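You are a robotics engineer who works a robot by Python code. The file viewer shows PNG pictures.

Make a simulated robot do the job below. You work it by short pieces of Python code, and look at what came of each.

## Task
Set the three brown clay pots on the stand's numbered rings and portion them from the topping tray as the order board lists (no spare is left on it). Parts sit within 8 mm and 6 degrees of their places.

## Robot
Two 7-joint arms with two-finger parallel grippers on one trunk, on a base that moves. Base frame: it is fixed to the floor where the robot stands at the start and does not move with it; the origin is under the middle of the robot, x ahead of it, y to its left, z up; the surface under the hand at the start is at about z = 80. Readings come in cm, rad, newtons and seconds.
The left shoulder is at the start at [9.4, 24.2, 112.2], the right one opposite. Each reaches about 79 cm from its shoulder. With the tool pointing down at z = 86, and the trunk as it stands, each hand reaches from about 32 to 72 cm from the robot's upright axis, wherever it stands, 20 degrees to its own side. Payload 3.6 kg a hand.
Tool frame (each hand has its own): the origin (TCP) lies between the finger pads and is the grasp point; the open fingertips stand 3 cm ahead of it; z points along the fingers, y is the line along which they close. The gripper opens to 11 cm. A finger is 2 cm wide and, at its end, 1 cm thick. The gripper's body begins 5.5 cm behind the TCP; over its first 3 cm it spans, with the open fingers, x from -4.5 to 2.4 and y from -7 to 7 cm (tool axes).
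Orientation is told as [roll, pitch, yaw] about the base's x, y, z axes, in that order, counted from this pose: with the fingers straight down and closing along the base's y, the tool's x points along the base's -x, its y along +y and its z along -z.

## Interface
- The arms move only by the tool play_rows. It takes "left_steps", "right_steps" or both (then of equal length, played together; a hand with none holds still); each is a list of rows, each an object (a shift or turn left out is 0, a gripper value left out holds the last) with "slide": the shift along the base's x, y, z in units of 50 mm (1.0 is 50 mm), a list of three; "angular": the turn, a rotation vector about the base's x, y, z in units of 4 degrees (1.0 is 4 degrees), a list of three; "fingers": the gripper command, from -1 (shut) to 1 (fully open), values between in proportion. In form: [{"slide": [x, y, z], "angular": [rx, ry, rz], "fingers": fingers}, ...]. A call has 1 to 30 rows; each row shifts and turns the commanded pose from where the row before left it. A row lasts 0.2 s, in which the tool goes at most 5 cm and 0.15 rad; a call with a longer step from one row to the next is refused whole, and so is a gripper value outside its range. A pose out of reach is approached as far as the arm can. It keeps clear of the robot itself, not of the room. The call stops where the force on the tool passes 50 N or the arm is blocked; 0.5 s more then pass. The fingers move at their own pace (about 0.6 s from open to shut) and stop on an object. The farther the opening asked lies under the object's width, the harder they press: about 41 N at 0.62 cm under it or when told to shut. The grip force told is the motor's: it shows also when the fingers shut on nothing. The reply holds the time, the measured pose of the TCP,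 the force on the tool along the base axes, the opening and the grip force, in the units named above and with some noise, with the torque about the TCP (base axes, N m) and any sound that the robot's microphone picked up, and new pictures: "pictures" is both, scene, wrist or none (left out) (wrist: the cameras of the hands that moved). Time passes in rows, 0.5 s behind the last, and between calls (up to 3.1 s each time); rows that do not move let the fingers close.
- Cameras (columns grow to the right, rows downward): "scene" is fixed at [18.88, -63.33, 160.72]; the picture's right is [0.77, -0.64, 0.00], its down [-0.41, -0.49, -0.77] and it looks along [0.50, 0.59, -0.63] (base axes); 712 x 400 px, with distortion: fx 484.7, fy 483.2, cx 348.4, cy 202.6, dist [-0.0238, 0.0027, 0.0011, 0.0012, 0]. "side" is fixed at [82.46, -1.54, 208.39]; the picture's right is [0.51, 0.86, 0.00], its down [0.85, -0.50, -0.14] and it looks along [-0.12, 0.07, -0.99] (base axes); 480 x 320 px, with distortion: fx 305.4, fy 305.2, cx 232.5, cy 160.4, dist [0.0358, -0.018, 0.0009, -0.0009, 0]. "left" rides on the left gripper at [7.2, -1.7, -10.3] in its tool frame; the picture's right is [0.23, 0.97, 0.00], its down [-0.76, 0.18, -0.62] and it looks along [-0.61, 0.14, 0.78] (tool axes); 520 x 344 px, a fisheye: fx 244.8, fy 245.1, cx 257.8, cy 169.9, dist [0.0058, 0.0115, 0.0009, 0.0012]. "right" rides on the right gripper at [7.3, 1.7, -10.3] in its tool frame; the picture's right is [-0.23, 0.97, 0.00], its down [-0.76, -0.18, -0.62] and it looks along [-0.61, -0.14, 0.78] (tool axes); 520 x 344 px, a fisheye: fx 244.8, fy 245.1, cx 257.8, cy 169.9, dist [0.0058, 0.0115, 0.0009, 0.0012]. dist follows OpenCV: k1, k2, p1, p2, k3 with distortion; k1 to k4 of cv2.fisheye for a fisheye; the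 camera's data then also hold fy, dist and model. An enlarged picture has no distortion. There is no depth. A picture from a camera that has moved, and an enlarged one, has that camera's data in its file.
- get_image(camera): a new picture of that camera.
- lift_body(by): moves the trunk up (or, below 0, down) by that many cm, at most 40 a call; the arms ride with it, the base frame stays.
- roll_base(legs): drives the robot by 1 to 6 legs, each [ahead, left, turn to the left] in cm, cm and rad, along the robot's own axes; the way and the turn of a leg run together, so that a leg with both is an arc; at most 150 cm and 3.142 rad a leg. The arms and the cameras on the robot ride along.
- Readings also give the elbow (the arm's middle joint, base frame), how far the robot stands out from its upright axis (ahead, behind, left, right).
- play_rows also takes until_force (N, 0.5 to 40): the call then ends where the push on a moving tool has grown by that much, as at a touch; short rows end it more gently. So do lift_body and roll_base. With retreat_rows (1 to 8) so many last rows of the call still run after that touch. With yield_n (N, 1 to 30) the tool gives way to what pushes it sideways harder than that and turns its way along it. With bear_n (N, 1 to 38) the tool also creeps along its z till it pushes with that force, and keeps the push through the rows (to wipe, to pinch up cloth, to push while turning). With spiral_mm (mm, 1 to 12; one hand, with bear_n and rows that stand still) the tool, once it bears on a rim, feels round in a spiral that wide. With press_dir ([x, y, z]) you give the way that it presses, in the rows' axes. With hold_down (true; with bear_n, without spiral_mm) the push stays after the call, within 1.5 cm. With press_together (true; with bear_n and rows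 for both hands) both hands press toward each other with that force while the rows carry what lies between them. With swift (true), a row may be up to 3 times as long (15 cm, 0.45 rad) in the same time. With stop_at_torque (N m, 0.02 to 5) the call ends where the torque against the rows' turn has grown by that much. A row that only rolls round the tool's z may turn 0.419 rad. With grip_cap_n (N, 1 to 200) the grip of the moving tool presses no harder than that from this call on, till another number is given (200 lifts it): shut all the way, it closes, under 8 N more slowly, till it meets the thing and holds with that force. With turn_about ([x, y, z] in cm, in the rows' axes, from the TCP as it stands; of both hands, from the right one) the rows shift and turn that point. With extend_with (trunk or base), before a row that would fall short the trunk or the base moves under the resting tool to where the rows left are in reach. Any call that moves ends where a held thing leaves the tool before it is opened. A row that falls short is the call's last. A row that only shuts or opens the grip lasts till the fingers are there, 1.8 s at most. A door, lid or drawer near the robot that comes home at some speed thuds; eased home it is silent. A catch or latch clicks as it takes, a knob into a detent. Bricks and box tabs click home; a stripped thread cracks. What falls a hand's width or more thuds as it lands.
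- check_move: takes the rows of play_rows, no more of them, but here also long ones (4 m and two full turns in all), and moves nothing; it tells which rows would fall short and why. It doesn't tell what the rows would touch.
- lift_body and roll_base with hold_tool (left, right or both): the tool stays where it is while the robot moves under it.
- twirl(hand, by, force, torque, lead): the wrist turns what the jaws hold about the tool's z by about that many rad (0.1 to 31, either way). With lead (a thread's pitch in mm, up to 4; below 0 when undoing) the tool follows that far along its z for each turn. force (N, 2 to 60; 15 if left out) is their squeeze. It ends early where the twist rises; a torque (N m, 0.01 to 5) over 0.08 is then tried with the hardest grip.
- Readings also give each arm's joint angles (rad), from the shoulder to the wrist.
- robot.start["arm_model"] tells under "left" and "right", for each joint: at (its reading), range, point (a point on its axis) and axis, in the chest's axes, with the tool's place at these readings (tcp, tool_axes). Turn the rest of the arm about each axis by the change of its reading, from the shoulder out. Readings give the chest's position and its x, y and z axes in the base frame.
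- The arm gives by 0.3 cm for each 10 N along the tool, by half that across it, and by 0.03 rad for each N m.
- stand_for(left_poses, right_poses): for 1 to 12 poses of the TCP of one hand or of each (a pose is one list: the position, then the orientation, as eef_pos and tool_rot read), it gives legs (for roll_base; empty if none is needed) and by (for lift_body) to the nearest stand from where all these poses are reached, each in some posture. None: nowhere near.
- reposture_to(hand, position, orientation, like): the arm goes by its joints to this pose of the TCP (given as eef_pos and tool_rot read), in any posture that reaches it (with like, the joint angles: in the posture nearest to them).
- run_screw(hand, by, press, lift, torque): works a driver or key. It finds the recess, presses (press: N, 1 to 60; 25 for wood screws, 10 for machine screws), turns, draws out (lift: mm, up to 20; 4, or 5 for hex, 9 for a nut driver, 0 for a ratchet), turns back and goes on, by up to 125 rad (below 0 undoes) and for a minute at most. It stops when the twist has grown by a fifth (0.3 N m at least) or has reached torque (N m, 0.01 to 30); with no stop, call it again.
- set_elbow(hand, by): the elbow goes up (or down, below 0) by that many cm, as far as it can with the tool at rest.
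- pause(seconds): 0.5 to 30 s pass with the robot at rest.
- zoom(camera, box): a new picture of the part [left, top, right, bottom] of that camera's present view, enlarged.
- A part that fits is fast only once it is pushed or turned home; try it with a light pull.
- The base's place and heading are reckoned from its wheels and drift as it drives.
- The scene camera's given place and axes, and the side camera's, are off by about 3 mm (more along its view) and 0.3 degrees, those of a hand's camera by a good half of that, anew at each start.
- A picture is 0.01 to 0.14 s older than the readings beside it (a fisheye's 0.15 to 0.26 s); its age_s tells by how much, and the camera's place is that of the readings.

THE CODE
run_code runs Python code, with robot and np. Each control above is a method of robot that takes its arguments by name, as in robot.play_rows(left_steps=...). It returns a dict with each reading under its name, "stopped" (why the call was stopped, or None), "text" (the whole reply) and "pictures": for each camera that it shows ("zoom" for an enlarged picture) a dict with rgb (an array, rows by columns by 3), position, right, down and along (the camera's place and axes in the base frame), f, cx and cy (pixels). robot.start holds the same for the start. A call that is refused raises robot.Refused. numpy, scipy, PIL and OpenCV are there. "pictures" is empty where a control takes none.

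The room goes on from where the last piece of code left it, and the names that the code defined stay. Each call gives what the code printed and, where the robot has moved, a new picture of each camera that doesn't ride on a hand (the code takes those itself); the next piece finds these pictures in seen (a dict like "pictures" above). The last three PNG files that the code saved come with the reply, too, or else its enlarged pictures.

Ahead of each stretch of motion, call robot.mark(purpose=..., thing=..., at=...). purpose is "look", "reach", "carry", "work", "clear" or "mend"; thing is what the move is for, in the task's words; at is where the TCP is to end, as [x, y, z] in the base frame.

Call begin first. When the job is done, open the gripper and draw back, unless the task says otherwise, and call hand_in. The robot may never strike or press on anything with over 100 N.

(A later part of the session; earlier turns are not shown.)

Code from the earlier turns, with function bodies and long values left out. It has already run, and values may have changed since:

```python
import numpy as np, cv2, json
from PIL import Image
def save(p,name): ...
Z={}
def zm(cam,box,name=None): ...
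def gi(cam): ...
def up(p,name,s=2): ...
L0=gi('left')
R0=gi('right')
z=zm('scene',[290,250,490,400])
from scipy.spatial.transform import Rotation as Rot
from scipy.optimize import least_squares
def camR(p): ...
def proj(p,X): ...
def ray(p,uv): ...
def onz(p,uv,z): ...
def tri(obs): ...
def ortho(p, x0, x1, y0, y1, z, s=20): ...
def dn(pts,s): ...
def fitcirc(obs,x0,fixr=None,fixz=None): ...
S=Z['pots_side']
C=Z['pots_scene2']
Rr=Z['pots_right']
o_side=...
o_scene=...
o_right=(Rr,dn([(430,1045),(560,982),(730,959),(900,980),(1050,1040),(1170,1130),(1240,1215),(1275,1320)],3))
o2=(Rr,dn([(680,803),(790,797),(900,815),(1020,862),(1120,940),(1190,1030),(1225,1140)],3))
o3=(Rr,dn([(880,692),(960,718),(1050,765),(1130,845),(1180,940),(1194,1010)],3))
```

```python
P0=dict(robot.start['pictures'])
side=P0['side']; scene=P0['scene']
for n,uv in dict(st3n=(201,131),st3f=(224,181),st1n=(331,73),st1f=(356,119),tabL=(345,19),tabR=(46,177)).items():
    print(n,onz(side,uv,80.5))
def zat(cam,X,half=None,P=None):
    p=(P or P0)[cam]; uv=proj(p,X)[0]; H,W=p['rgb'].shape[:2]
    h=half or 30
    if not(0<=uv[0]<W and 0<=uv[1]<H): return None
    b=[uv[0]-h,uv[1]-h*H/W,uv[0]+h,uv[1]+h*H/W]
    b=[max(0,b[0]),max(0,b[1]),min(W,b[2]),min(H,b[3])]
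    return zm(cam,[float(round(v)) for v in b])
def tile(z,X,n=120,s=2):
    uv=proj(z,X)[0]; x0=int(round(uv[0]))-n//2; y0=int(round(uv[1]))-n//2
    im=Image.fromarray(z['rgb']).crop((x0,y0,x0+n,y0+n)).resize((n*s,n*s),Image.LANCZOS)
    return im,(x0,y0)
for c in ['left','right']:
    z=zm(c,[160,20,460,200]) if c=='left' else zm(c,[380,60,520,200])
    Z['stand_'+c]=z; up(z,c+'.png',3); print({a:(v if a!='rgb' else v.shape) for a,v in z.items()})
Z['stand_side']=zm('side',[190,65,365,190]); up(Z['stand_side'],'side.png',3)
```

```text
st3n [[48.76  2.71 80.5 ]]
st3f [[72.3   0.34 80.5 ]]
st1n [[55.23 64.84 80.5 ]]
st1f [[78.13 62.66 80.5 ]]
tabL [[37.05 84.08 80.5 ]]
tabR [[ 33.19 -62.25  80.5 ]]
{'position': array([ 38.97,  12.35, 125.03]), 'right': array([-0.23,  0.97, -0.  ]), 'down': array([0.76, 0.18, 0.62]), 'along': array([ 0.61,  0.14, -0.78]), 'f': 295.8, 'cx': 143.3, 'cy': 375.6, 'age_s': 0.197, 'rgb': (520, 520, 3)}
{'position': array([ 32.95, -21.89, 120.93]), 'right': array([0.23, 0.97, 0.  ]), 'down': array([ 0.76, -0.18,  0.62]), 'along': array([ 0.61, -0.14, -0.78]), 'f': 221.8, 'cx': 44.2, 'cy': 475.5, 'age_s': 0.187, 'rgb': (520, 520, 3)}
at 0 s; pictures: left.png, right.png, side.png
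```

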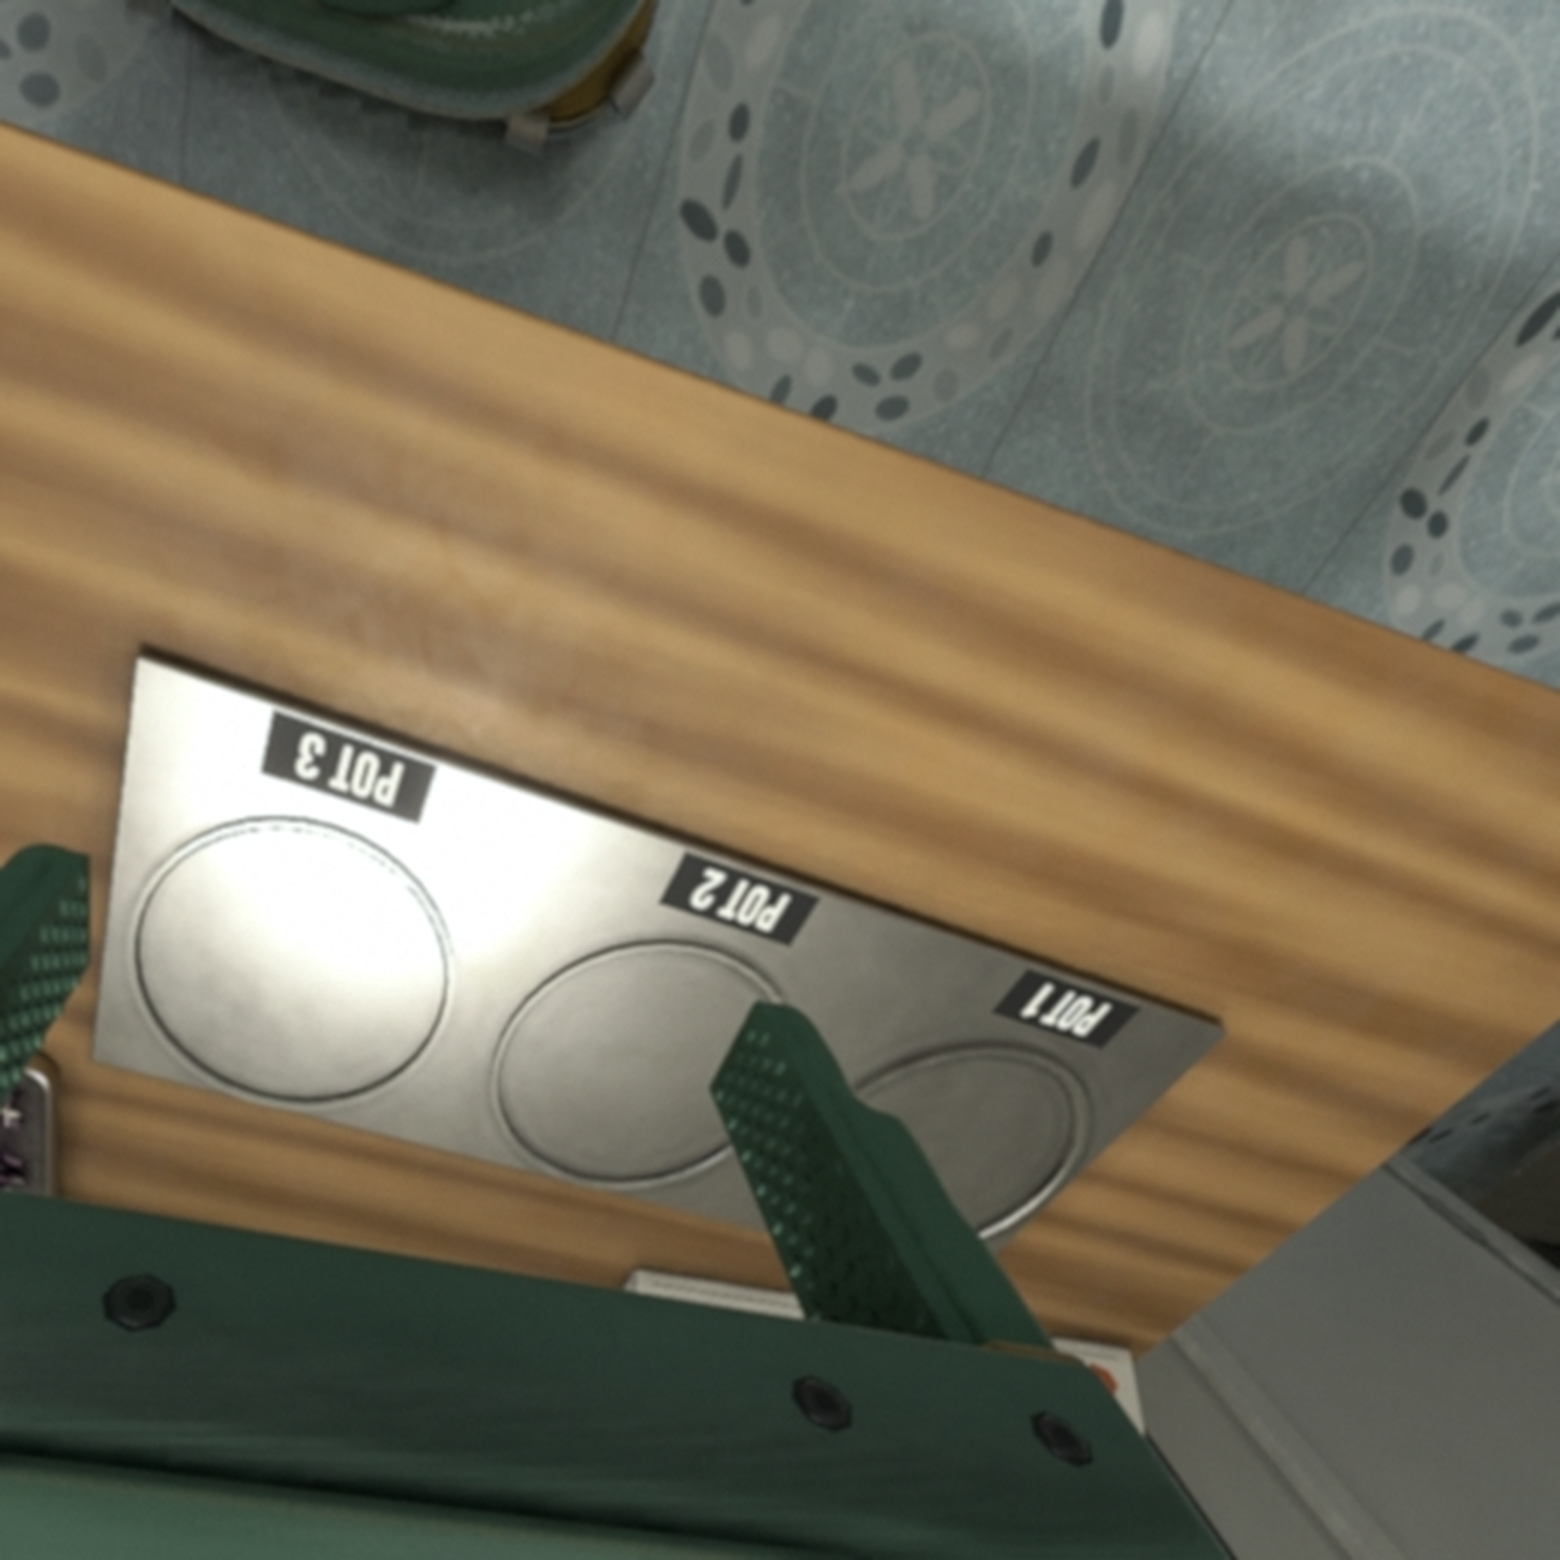

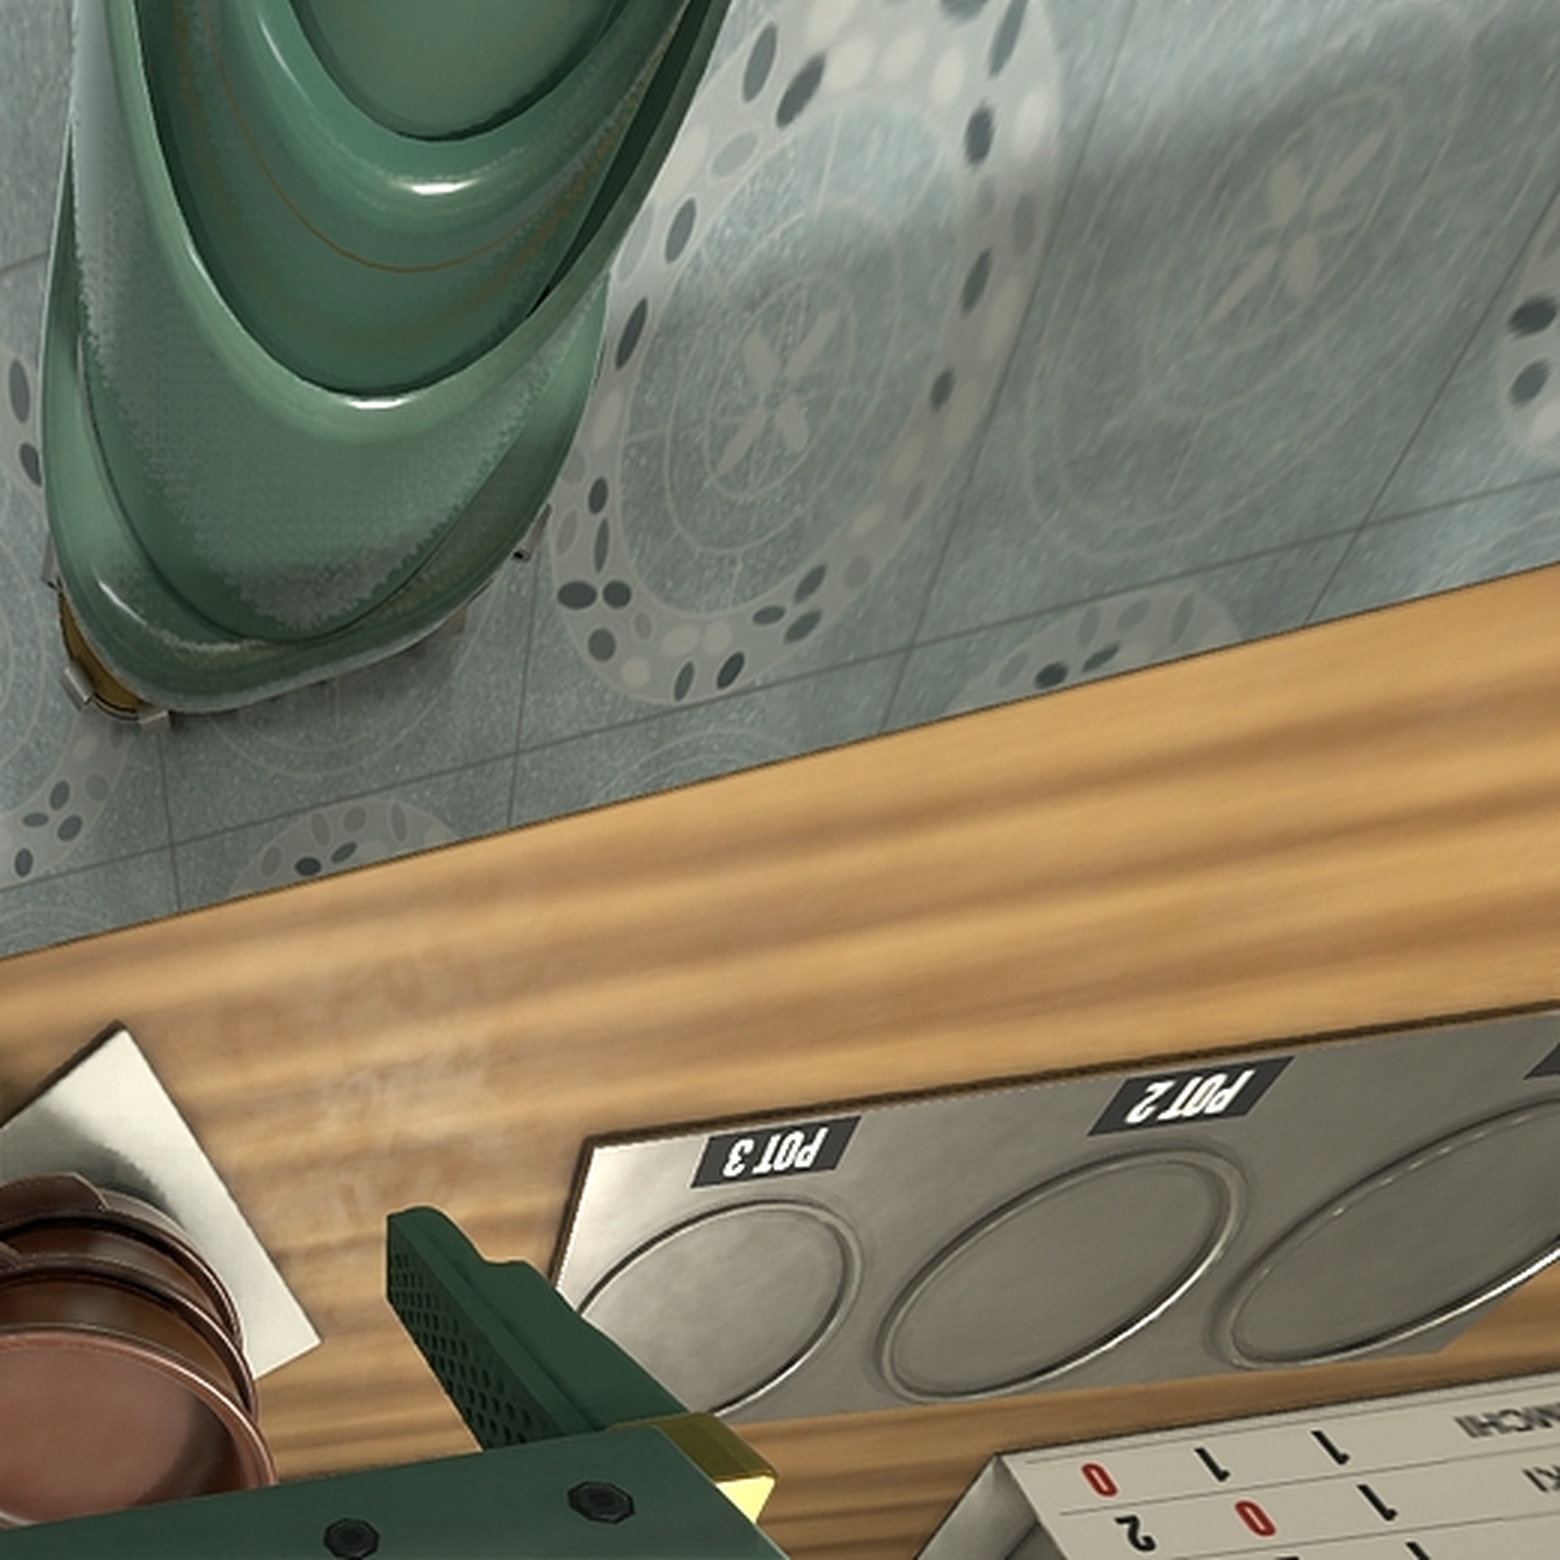

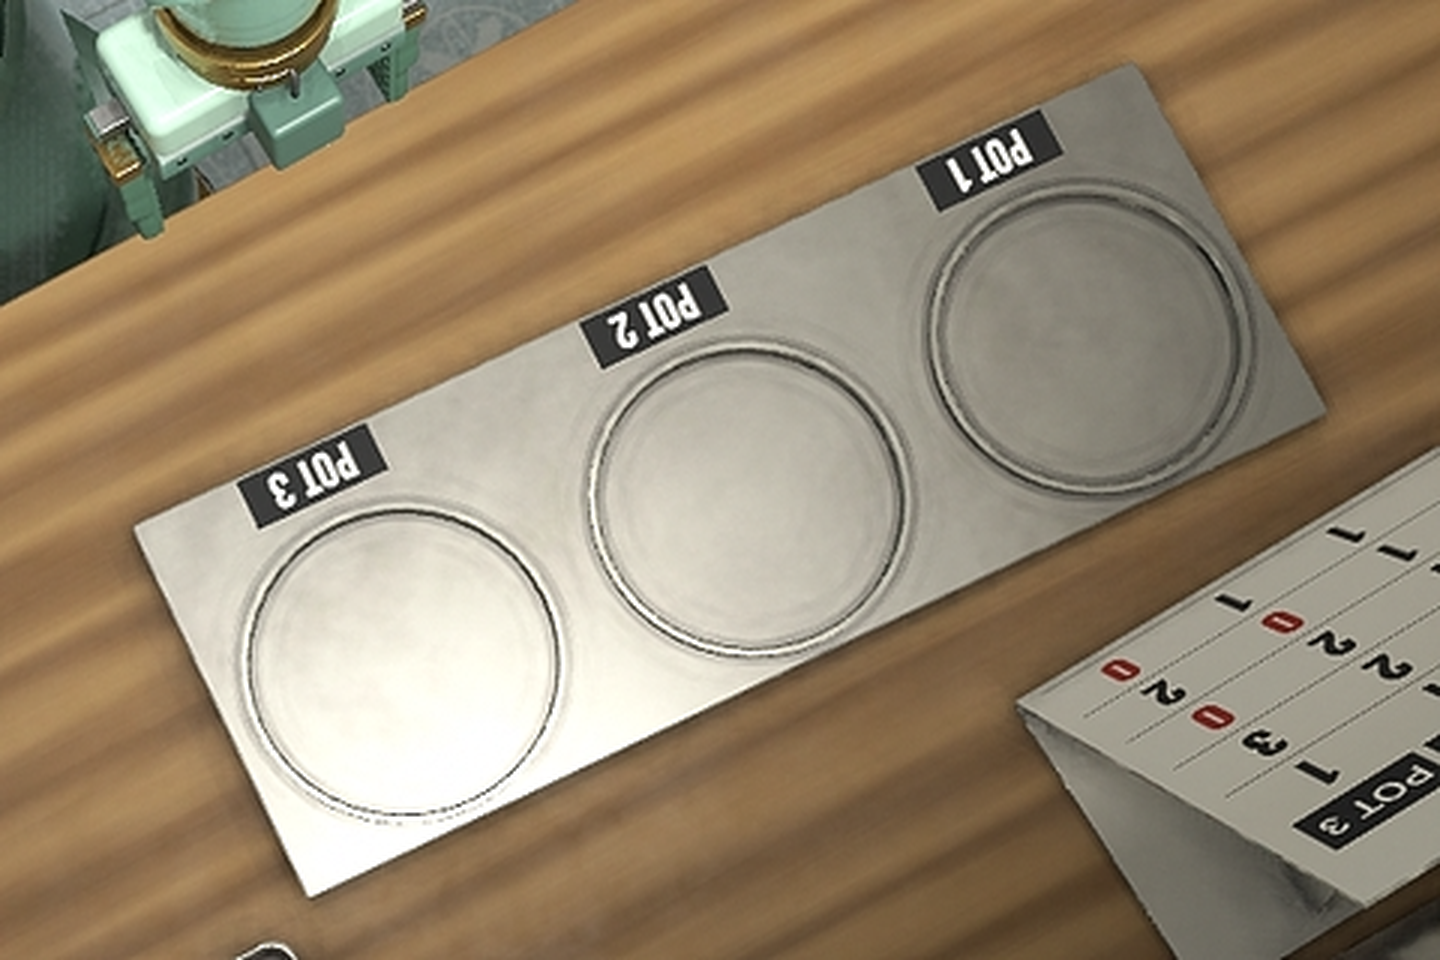

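```python
Z['stand_scene']=zm('scene',[160,130,380,270]); up(Z['stand_scene'],'a.png',2)
Z['tray_scene']=zm('scene',[360,200,600,380]); up(Z['tray_scene'],'b.png',2)
Z['tray_side']=zm('side',[120,185,260,295]); up(Z['tray_side'],'c.png',3)
```

```text
at 0 s; pictures: a.png, b.png, c.png
```

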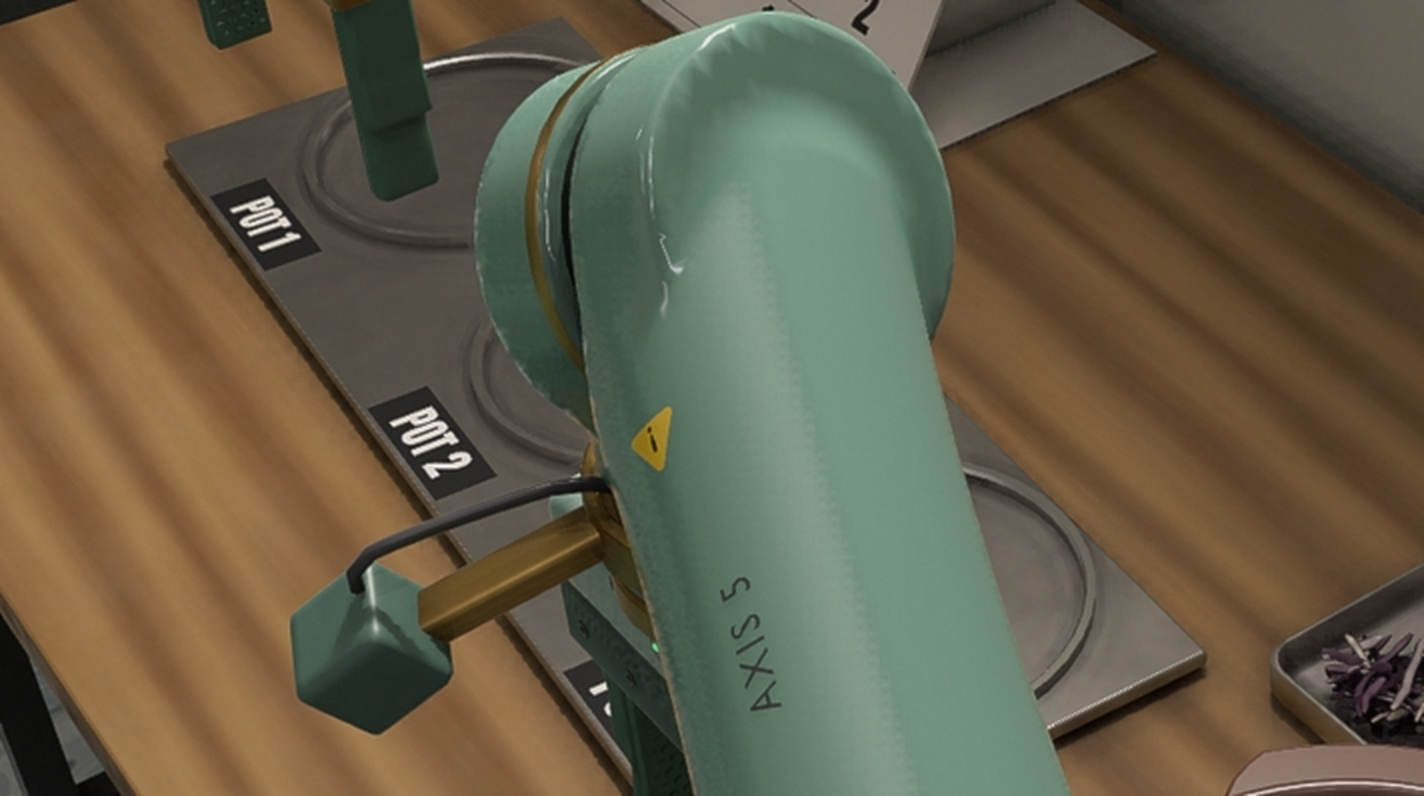

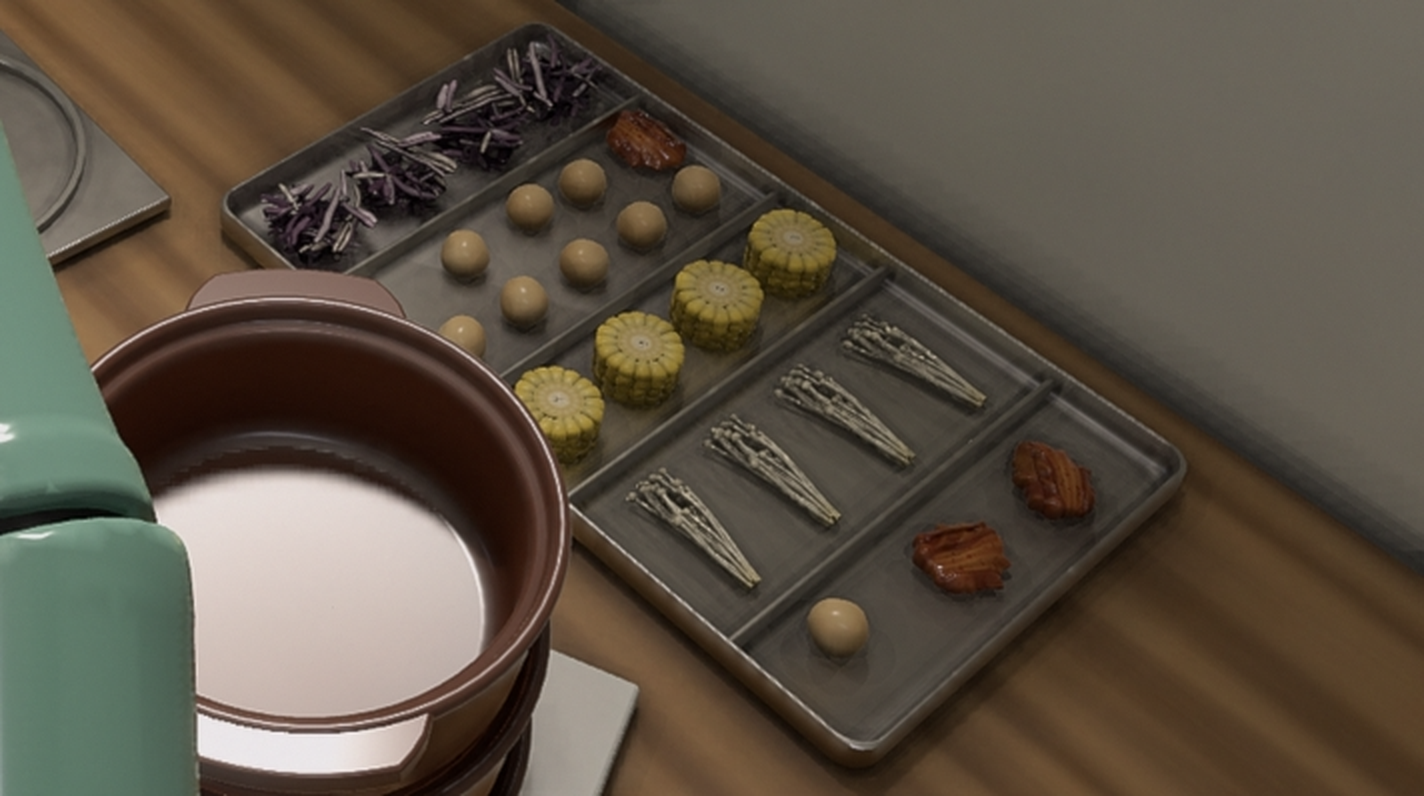

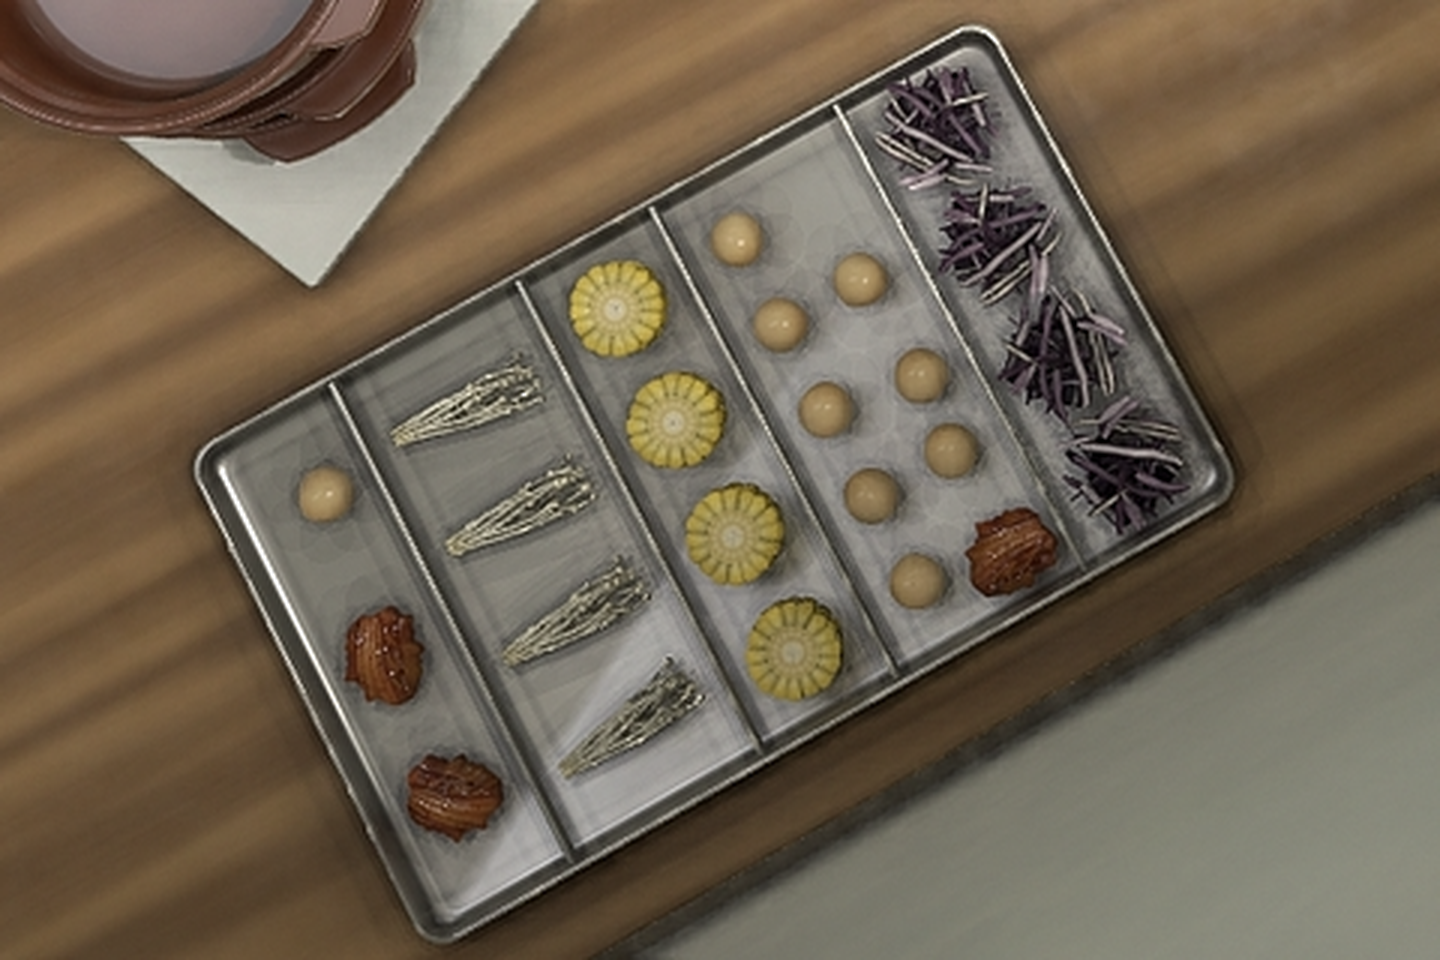

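```python
OBS=[]  # (camkey, picture, feature, uv)
def addobs(cam,p,s,d):
    for k,uv in d.items(): OBS.append((cam,p,k,dn(uv,s)))
addobs('side',Z['stand_side'],3,dict(s3n=(135,527),s3f=(309,897),s1n=(1134,62),s1f=(1326,411),l3a=(237,481),l3b=(366,423),l3c=(388,468),l3d=(259,529),l2a=(579,321),l2b=(707,264),l2c=(729,310),l2d=(602,369),l1a=(915,166),l1b=(1041,110),l1c=(1063,154),l1d=(938,212)))
addobs('left',Z['stand_left'],3,dict(s3n=(139,658),s3f=(95,1058),s1n=(1222,1026),l3a=(274,712),l3b=(437,766),l3c=(419,823),l3d=(262,772),l2a=(684,853),l2b=(819,897),l2c=(791,946),l2d=(660,902),l1a=(1025,970),l1b=(1139,1007),l1c=(1104,1049),l1d=(992,1012)))
addobs('right',Z['stand_right'],3,dict(s3n=(594,1149),l3a=(709,1138),l3b=(861,1116),l3c=(836,1168),l3d=(690,1188),l2a=(1126,1079),l2b=(1295,1056),l2c=(1246,1114),l2d=(1087,1136)))
addobs('scene',Z['stand_scene'],2,dict(s1n=(165,147),s1f=(560,17),s3f=(1205,654),l1b=(210,197),l1c=(266,177),l1d=(321,250),l1a=(266,270),l2b=(368,408),l2c=(428,386),l2d=(497,475),l2a=(436,500),l3b=(563,671)))
addobs('side',S,3,dict(m1=(725,54),m2=(1211,422),m3=(813,933)))
addobs('right',Rr,3,dict(m1=(918,270),m2=(1376,1000)))
addobs('scene',C,2,dict(m3=(1047,560)))
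addobs('side',Z['tray_side'],3,dict(b2=(860,279),b3=(781,325),b4=(921,375),b5=(826,409),b6=(951,450),b7=(871,495),b8=(917,580),b9=(326,494),c1=(616,309),c2=(673,422),c3=(732,537),c4=(794,654)))
addobs('scene',Z['tray_scene'],2,dict(b2=(465,254),b3=(524,300),b4=(530,207),b5=(584,263),b6=(582,182),b7=(642,225),b8=(696,189),b9=(838,627),c1=(558,399),c2=(641,343),c3=(719,289),c4=(794,237)))
CORR={c:np.zeros(6) for c in ['side','scene','left','right']}
def cor(p,cam,v=None):
    v=CORR[cam] if v is None else v
    R=camR(p); q=dict(p); q['position']=p['position']+v[:3]@R
    R2=Rot.from_rotvec(v[3:]).as_matrix()@R; q['right'],q['down'],q['along']=R2; return q
RIMS=[('side',)+o_side,('scene',)+o_scene,('right',)+o_right]
def BA(verbose=True):
    cams=list(CORR); names=sorted({o[2] for o in OBS})
    X0={n:tri([(cor(o[1],o[0]),o[3]) for o in OBS if o[2]==n])[0] for n in names}
    def unpack(v): return {c:v[6*i:6*i+6] for i,c in enumerate(cams)},{n:v[24+3*i:27+3*i] for i,n in enumerate(names)},v[-4:]
    def res(v,rep=False):
        cc,X,cir=unpack(v); out=[]; cache={}
        for cam,p,n,uv in OBS:
            if id(p) not in cache: cache[id(p)]=cor(p,cam,cc[cam])
            e=proj(cache[id(p)],X[n])[0]-uv; out+=list(e/0.6)
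            if rep and np.hypot(*e)>1: print(cam,n,e)
        for cam,p,uv in RIMS:
            P=onz(cor(p,cam,cc[cam]),uv,cir[2]); e=np.hypot(P[:,0]-cir[0],P[:,1]-cir[1])-cir[3]; out+=list(e/0.15)
            if rep: print(cam,e)
        for c in cams:
            k=1 if c in('side','scene') else .55
            out+=list(cc[c][:3]/(np.array([.25,.25,.5])*k))+list(cc[c][3:]/(np.radians(.25)*k))
        for g in ['sl','b','c','m']:
            zs=np.array([X[n][2] for n in names if n[0] in g]); out+=list((zs-zs.mean())/.05)
        return out
    v0=np.r_[np.concatenate([CORR[c] for c in cams]),np.concatenate([X0[n] for n in names]),[53.3,-29.7,99.8,9.5]]
    s=least_squares(res,v0,loss='soft_l1',x_scale='jac'); cc,X,cir=unpack(s.x); res(s.x,verbose)
    for c in cams: CORR[c]=cc[c].copy(); print(c,cc[c][:3],np.degrees(cc[c][3:]))
    return X,cir
FX,cir=BA()
for k,v in FX.items(): print(k,v)
print(cir)
```

```text
side s1n [-1.86 -0.06]
left s1n [0.51 1.16]
left l1c [-1.17 -0.2 ]
side [ 0.02  0.01  0.04  0.04 -0.03  0.02 -0.13 -0.08  0.02 -0.07 -0.   -0.01
 -0.04 -0.02]
scene [-0.17  0.02  0.    0.03  0.04  0.06 -0.05  0.01  0.18  0.04 -0.06 -0.08]
right [-0.08  0.07  0.09  0.07  0.01 -0.04  0.03  0.03]
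side [-0.03  0.1  -0.15] [ 0.2   0.13 -0.07]
scene [-0.49  0.17  0.12] [-0.31  0.24 -0.03]
left [ 0.02 -0.02 -0.01] [-0.02  0.02 -0.01]
right [-0.01  0.1   0.04] [0.02 0.   0.12]
b2 [ 81.53 -13.94  81.14]
b3 [ 81.46 -18.13  81.14]
b4 [ 86.78 -13.72  81.13]
b5 [ 85.84 -18.3   81.12]
b6 [ 90.41 -14.22  81.13]
b7 [ 90.3  -18.44  81.13]
b8 [ 94.67 -18.52  81.13]
b9 [ 77.4  -40.1   81.13]
c1 [ 76.92 -24.2   82.37]
c2 [ 82.73 -24.44  82.38]
c3 [ 88.58 -24.62  82.38]
c4 [ 94.51 -24.77  82.38]
l1a [54.67 50.12 80.79]
l1b [55.36 58.07 80.76]
l1c [58.32 57.83 80.79]
l1d [57.55 49.91 80.79]
l2a [52.74 28.92 80.78]
l2b [53.45 36.89 80.78]
l2c [56.38 36.63 80.77]
l2d [55.67 28.7  80.78]
l3a [50.9   7.7  80.78]
l3b [51.55 15.67 80.79]
l3c [54.43 15.41 80.78]
l3d [53.77  7.44 80.77]
m1 [ 38.19 -23.61  80.55]
m2 [ 59.79 -14.64  80.56]
m3 [ 68.72 -36.24  80.57]
s1f [78.35 62.2  80.76]
s1n [55.54 63.98 80.75]
s3f [72.76 -0.55 80.73]
s3n [50.1   1.5  80.76]
[ 53.41 -29.92  99.92   9.58]
at 0 s; pictures: none, as the robot has not moved
```

```python
Sc,Cc,Rc=cor(S,'side'),cor(C,'scene'),cor(Rr,'right')
print('top',fitcirc([(Sc,o_side[1]),(Cc,o_scene[1]),(Rc,o_right[1])],[53,-30,100,9.5])[0])
o2s=(Sc,dn([(840,228),(893,290),(925,350),(947,440)],3)); o3s=(Sc,dn([(880,250),(935,310),(968,380),(980,450),(972,520)],3))
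o2c=(Cc,dn([(942,510),(925,580),(880,645),(800,705),(660,745)],2))
print('mid',fitcirc([(Rc,o2[1]),o2s],[53,-30,94,9.5],fixr=9.58))
print('low',fitcirc([(Rc,o3[1]),o3s],[53,-30,88,9.5],fixr=9.58))
print('floor',fitcirc([(Sc,dn([(650,241),(540,270),(460,350),(433,450),(470,570),(560,645),(650,665),(750,258)],3)),(Cc,dn([(600,275),(700,283),(780,330),(845,410),(862,480)],2))],[53,-30,93,7]))
St=cor(Z['stand_side'],'side')
rings={3:[(405,507),(244,660),(400,819),(563,665),(290,552),(518,550),(518,776),(290,776)],2:[(748,345),(593,500),(750,654),(908,500),(637,390),(860,390),(862,608),(640,610)],1:[(1088,192),(935,340),(1090,489),(1242,340),(980,235),(1197,235),(1197,445),(980,447)]}
for k,v in rings.items(): print(k,fitcirc([(St,dn(v,3))],[60,10,81.2,9],fixz=81.2))
from PIL import ImageDraw
def circ(c,r,z,n=120):
    a=np.linspace(0,2*np.pi,n); return np.c_[c[0]+r*np.cos(a),c[1]+r*np.sin(a),np.full(n,z)]
def draw(p,curves,name,s=2,dots=False):
    im=Image.fromarray(p['rgb']); im=im.resize((im.width*s,im.height*s),Image.LANCZOS); d=ImageDraw.Draw(im)
    cols=['cyan','lime','yellow','magenta','red','white','blue']
    for i,c in enumerate(curves):
        uv=(proj(p,c)+.5)*s-.5
        if dots:
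            for u in uv: d.ellipse([u[0]-1.5,u[1]-1.5,u[0]+1.5,u[1]+1.5],fill=cols[i%7])
        else: d.line([tuple(u) for u in uv],fill=cols[i%7],width=1)
    im.save(name)
Z['pots_left']=zm('left',[0,0,110,150]); up(Z['pots_left'],'a.png',2); print({a:(v if a!='rgb' else v.shape) for a,v in Z['pots_left'].items()})
Z['ring_scene']=zm('scene',[290,195,390,270]); up(Z['ring_scene'],'b.png',2)
```

```text
top [ 53.42 -29.93  99.91   9.58]
mid (array([ 53.71, -29.92,  93.21,   9.5 ]), array([ 0.09,  0.05, -0.02, -0.06, -0.15, -0.09, -0.01,  0.19,  0.  ,
       -0.01,  0.1 ]))
low (array([ 53.46, -29.89,  87.91,   9.5 ]), array([ 0.02, -0.03,  0.01, -0.04, -0.04, -0.02,  0.06,  0.02,  0.01,
        0.02, -0.01]))
floor (array([ 53.34, -29.89,  93.85,   7.12]), array([-0.12,  0.04,  0.11,  0.02, -0.14, -0.11,  0.06,  0.03, -0.08,
        0.12, -0.06,  0.02,  0.1 ]))
3 (array([64.36, 10.53, 93.74,  8.8 ]), array([-0.09, -0.  , -0.11, -0.06,  0.01,  0.1 ,  0.07,  0.08]))
2 (array([66.23, 31.75, 74.92,  8.76]), array([ 0.01, -0.06,  0.03,  0.01, -0.03,  0.05, -0.09,  0.09]))
1 (array([68.17, 52.86, 81.15,  8.61]), array([-0.  , -0.03, -0.  , -0.  , -0.18,  0.2 , -0.2 ,  0.22]))
{'position': array([ 38.97,  12.35, 125.03]), 'right': array([-0.23,  0.97, -0.  ]), 'down': array([0.76, 0.18, 0.62]), 'along': array([ 0.61,  0.14, -0.78]), 'f': 253.4, 'cx': 543.3, 'cy': 543.3, 'age_s': 0.197, 'rgb': (520, 520, 3)}
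at 0 s; pictures: a.png, b.png
```

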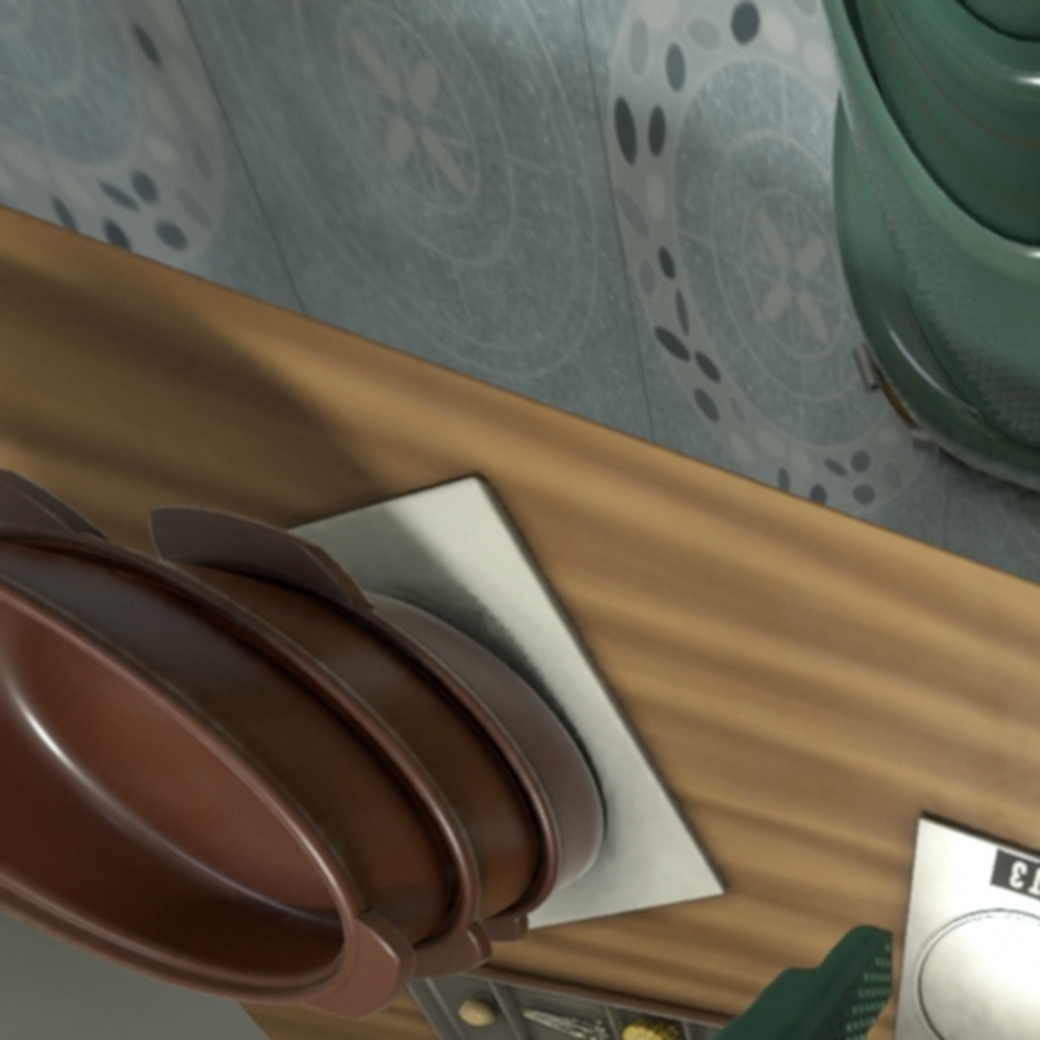

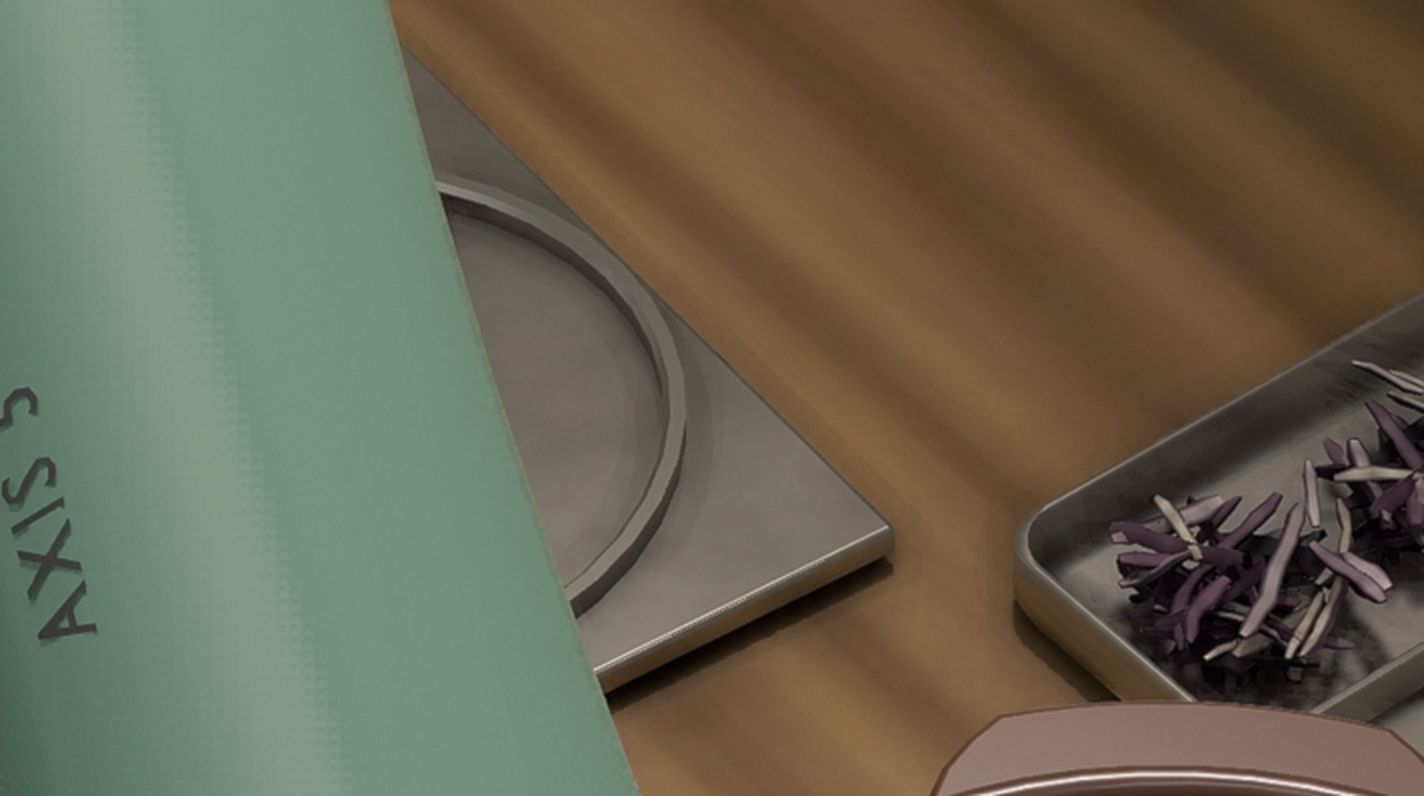

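```python
Z['wall_scene']=zm('scene',[400,320,470,400]); up(Z['wall_scene'],'a.png',2)
Z['wall_left']=zm('left',[20,20,90,120]); up(Z['wall_left'],'b.png',2)
Z['body_side']=zm('side',[40,0,280,160]); up(Z['body_side'],'c.png',3)
for k in ['wall_scene','wall_left','body_side']: print({a:(v if a!='rgb' else v.shape) for a,v in Z[k].items()})
# handles
for n,z,pts in [('top',99.7,[(287,268),(234,463),(931,405),(885,606)]),('mid',93.7,[(958,545),(845,713)]),('low',87.8,[(945,668),(785,772)])]:
    P=onz(Sc,dn(pts,3),z)[:,:2]-[53.42,-29.92]; print(n,np.hypot(*P.T),np.degrees(np.arctan2(P[:,1],P[:,0])))
sd=cor(side,'side')
print(onz(sd,[(345,19),(46,177),(400,105),(108,319)],80))
```

```text
{'position': array([ 18.88, -63.33, 160.72]), 'right': array([ 0.77, -0.64,  0.  ]), 'down': array([-0.41, -0.49, -0.77]), 'along': array([ 0.5 ,  0.59, -0.63]), 'f': 2385.4, 'cx': -71.2, 'cy': -580.0, 'age_s': 0.067, 'rgb': (398, 712, 3)}
{'position': array([ 38.97,  12.35, 125.03]), 'right': array([-0.23,  0.97, -0.  ]), 'down': array([0.76, 0.18, 0.62]), 'along': array([ 0.61,  0.14, -0.78]), 'f': 577.5, 'cx': 996.2, 'cy': 644.3, 'age_s': 0.197, 'rgb': (520, 520, 3)}
{'position': array([ 82.46,  -1.54, 208.39]), 'right': array([0.51, 0.86, 0.  ]), 'down': array([ 0.85, -0.5 , -0.14]), 'along': array([-0.12,  0.07, -0.99]), 'f': 615.0, 'cx': 383.4, 'cy': 320.7, 'age_s': 0.068, 'rgb': (320, 480, 3)}
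top [11.12 11.1  10.96 11.11] [-149.19 -115.91   64.15   30.11]
mid [10.88 11.06] [42.68  7.81]
low [11.12 11.07] [ 20.3  -13.73]
[[ 37.38  83.67  80.  ]
 [ 33.15 -63.16  80.  ]
 [ 82.96  81.87  80.  ]
 [ 95.95 -66.54  80.  ]]
at 0 s; pictures: a.png, b.png, c.png
```

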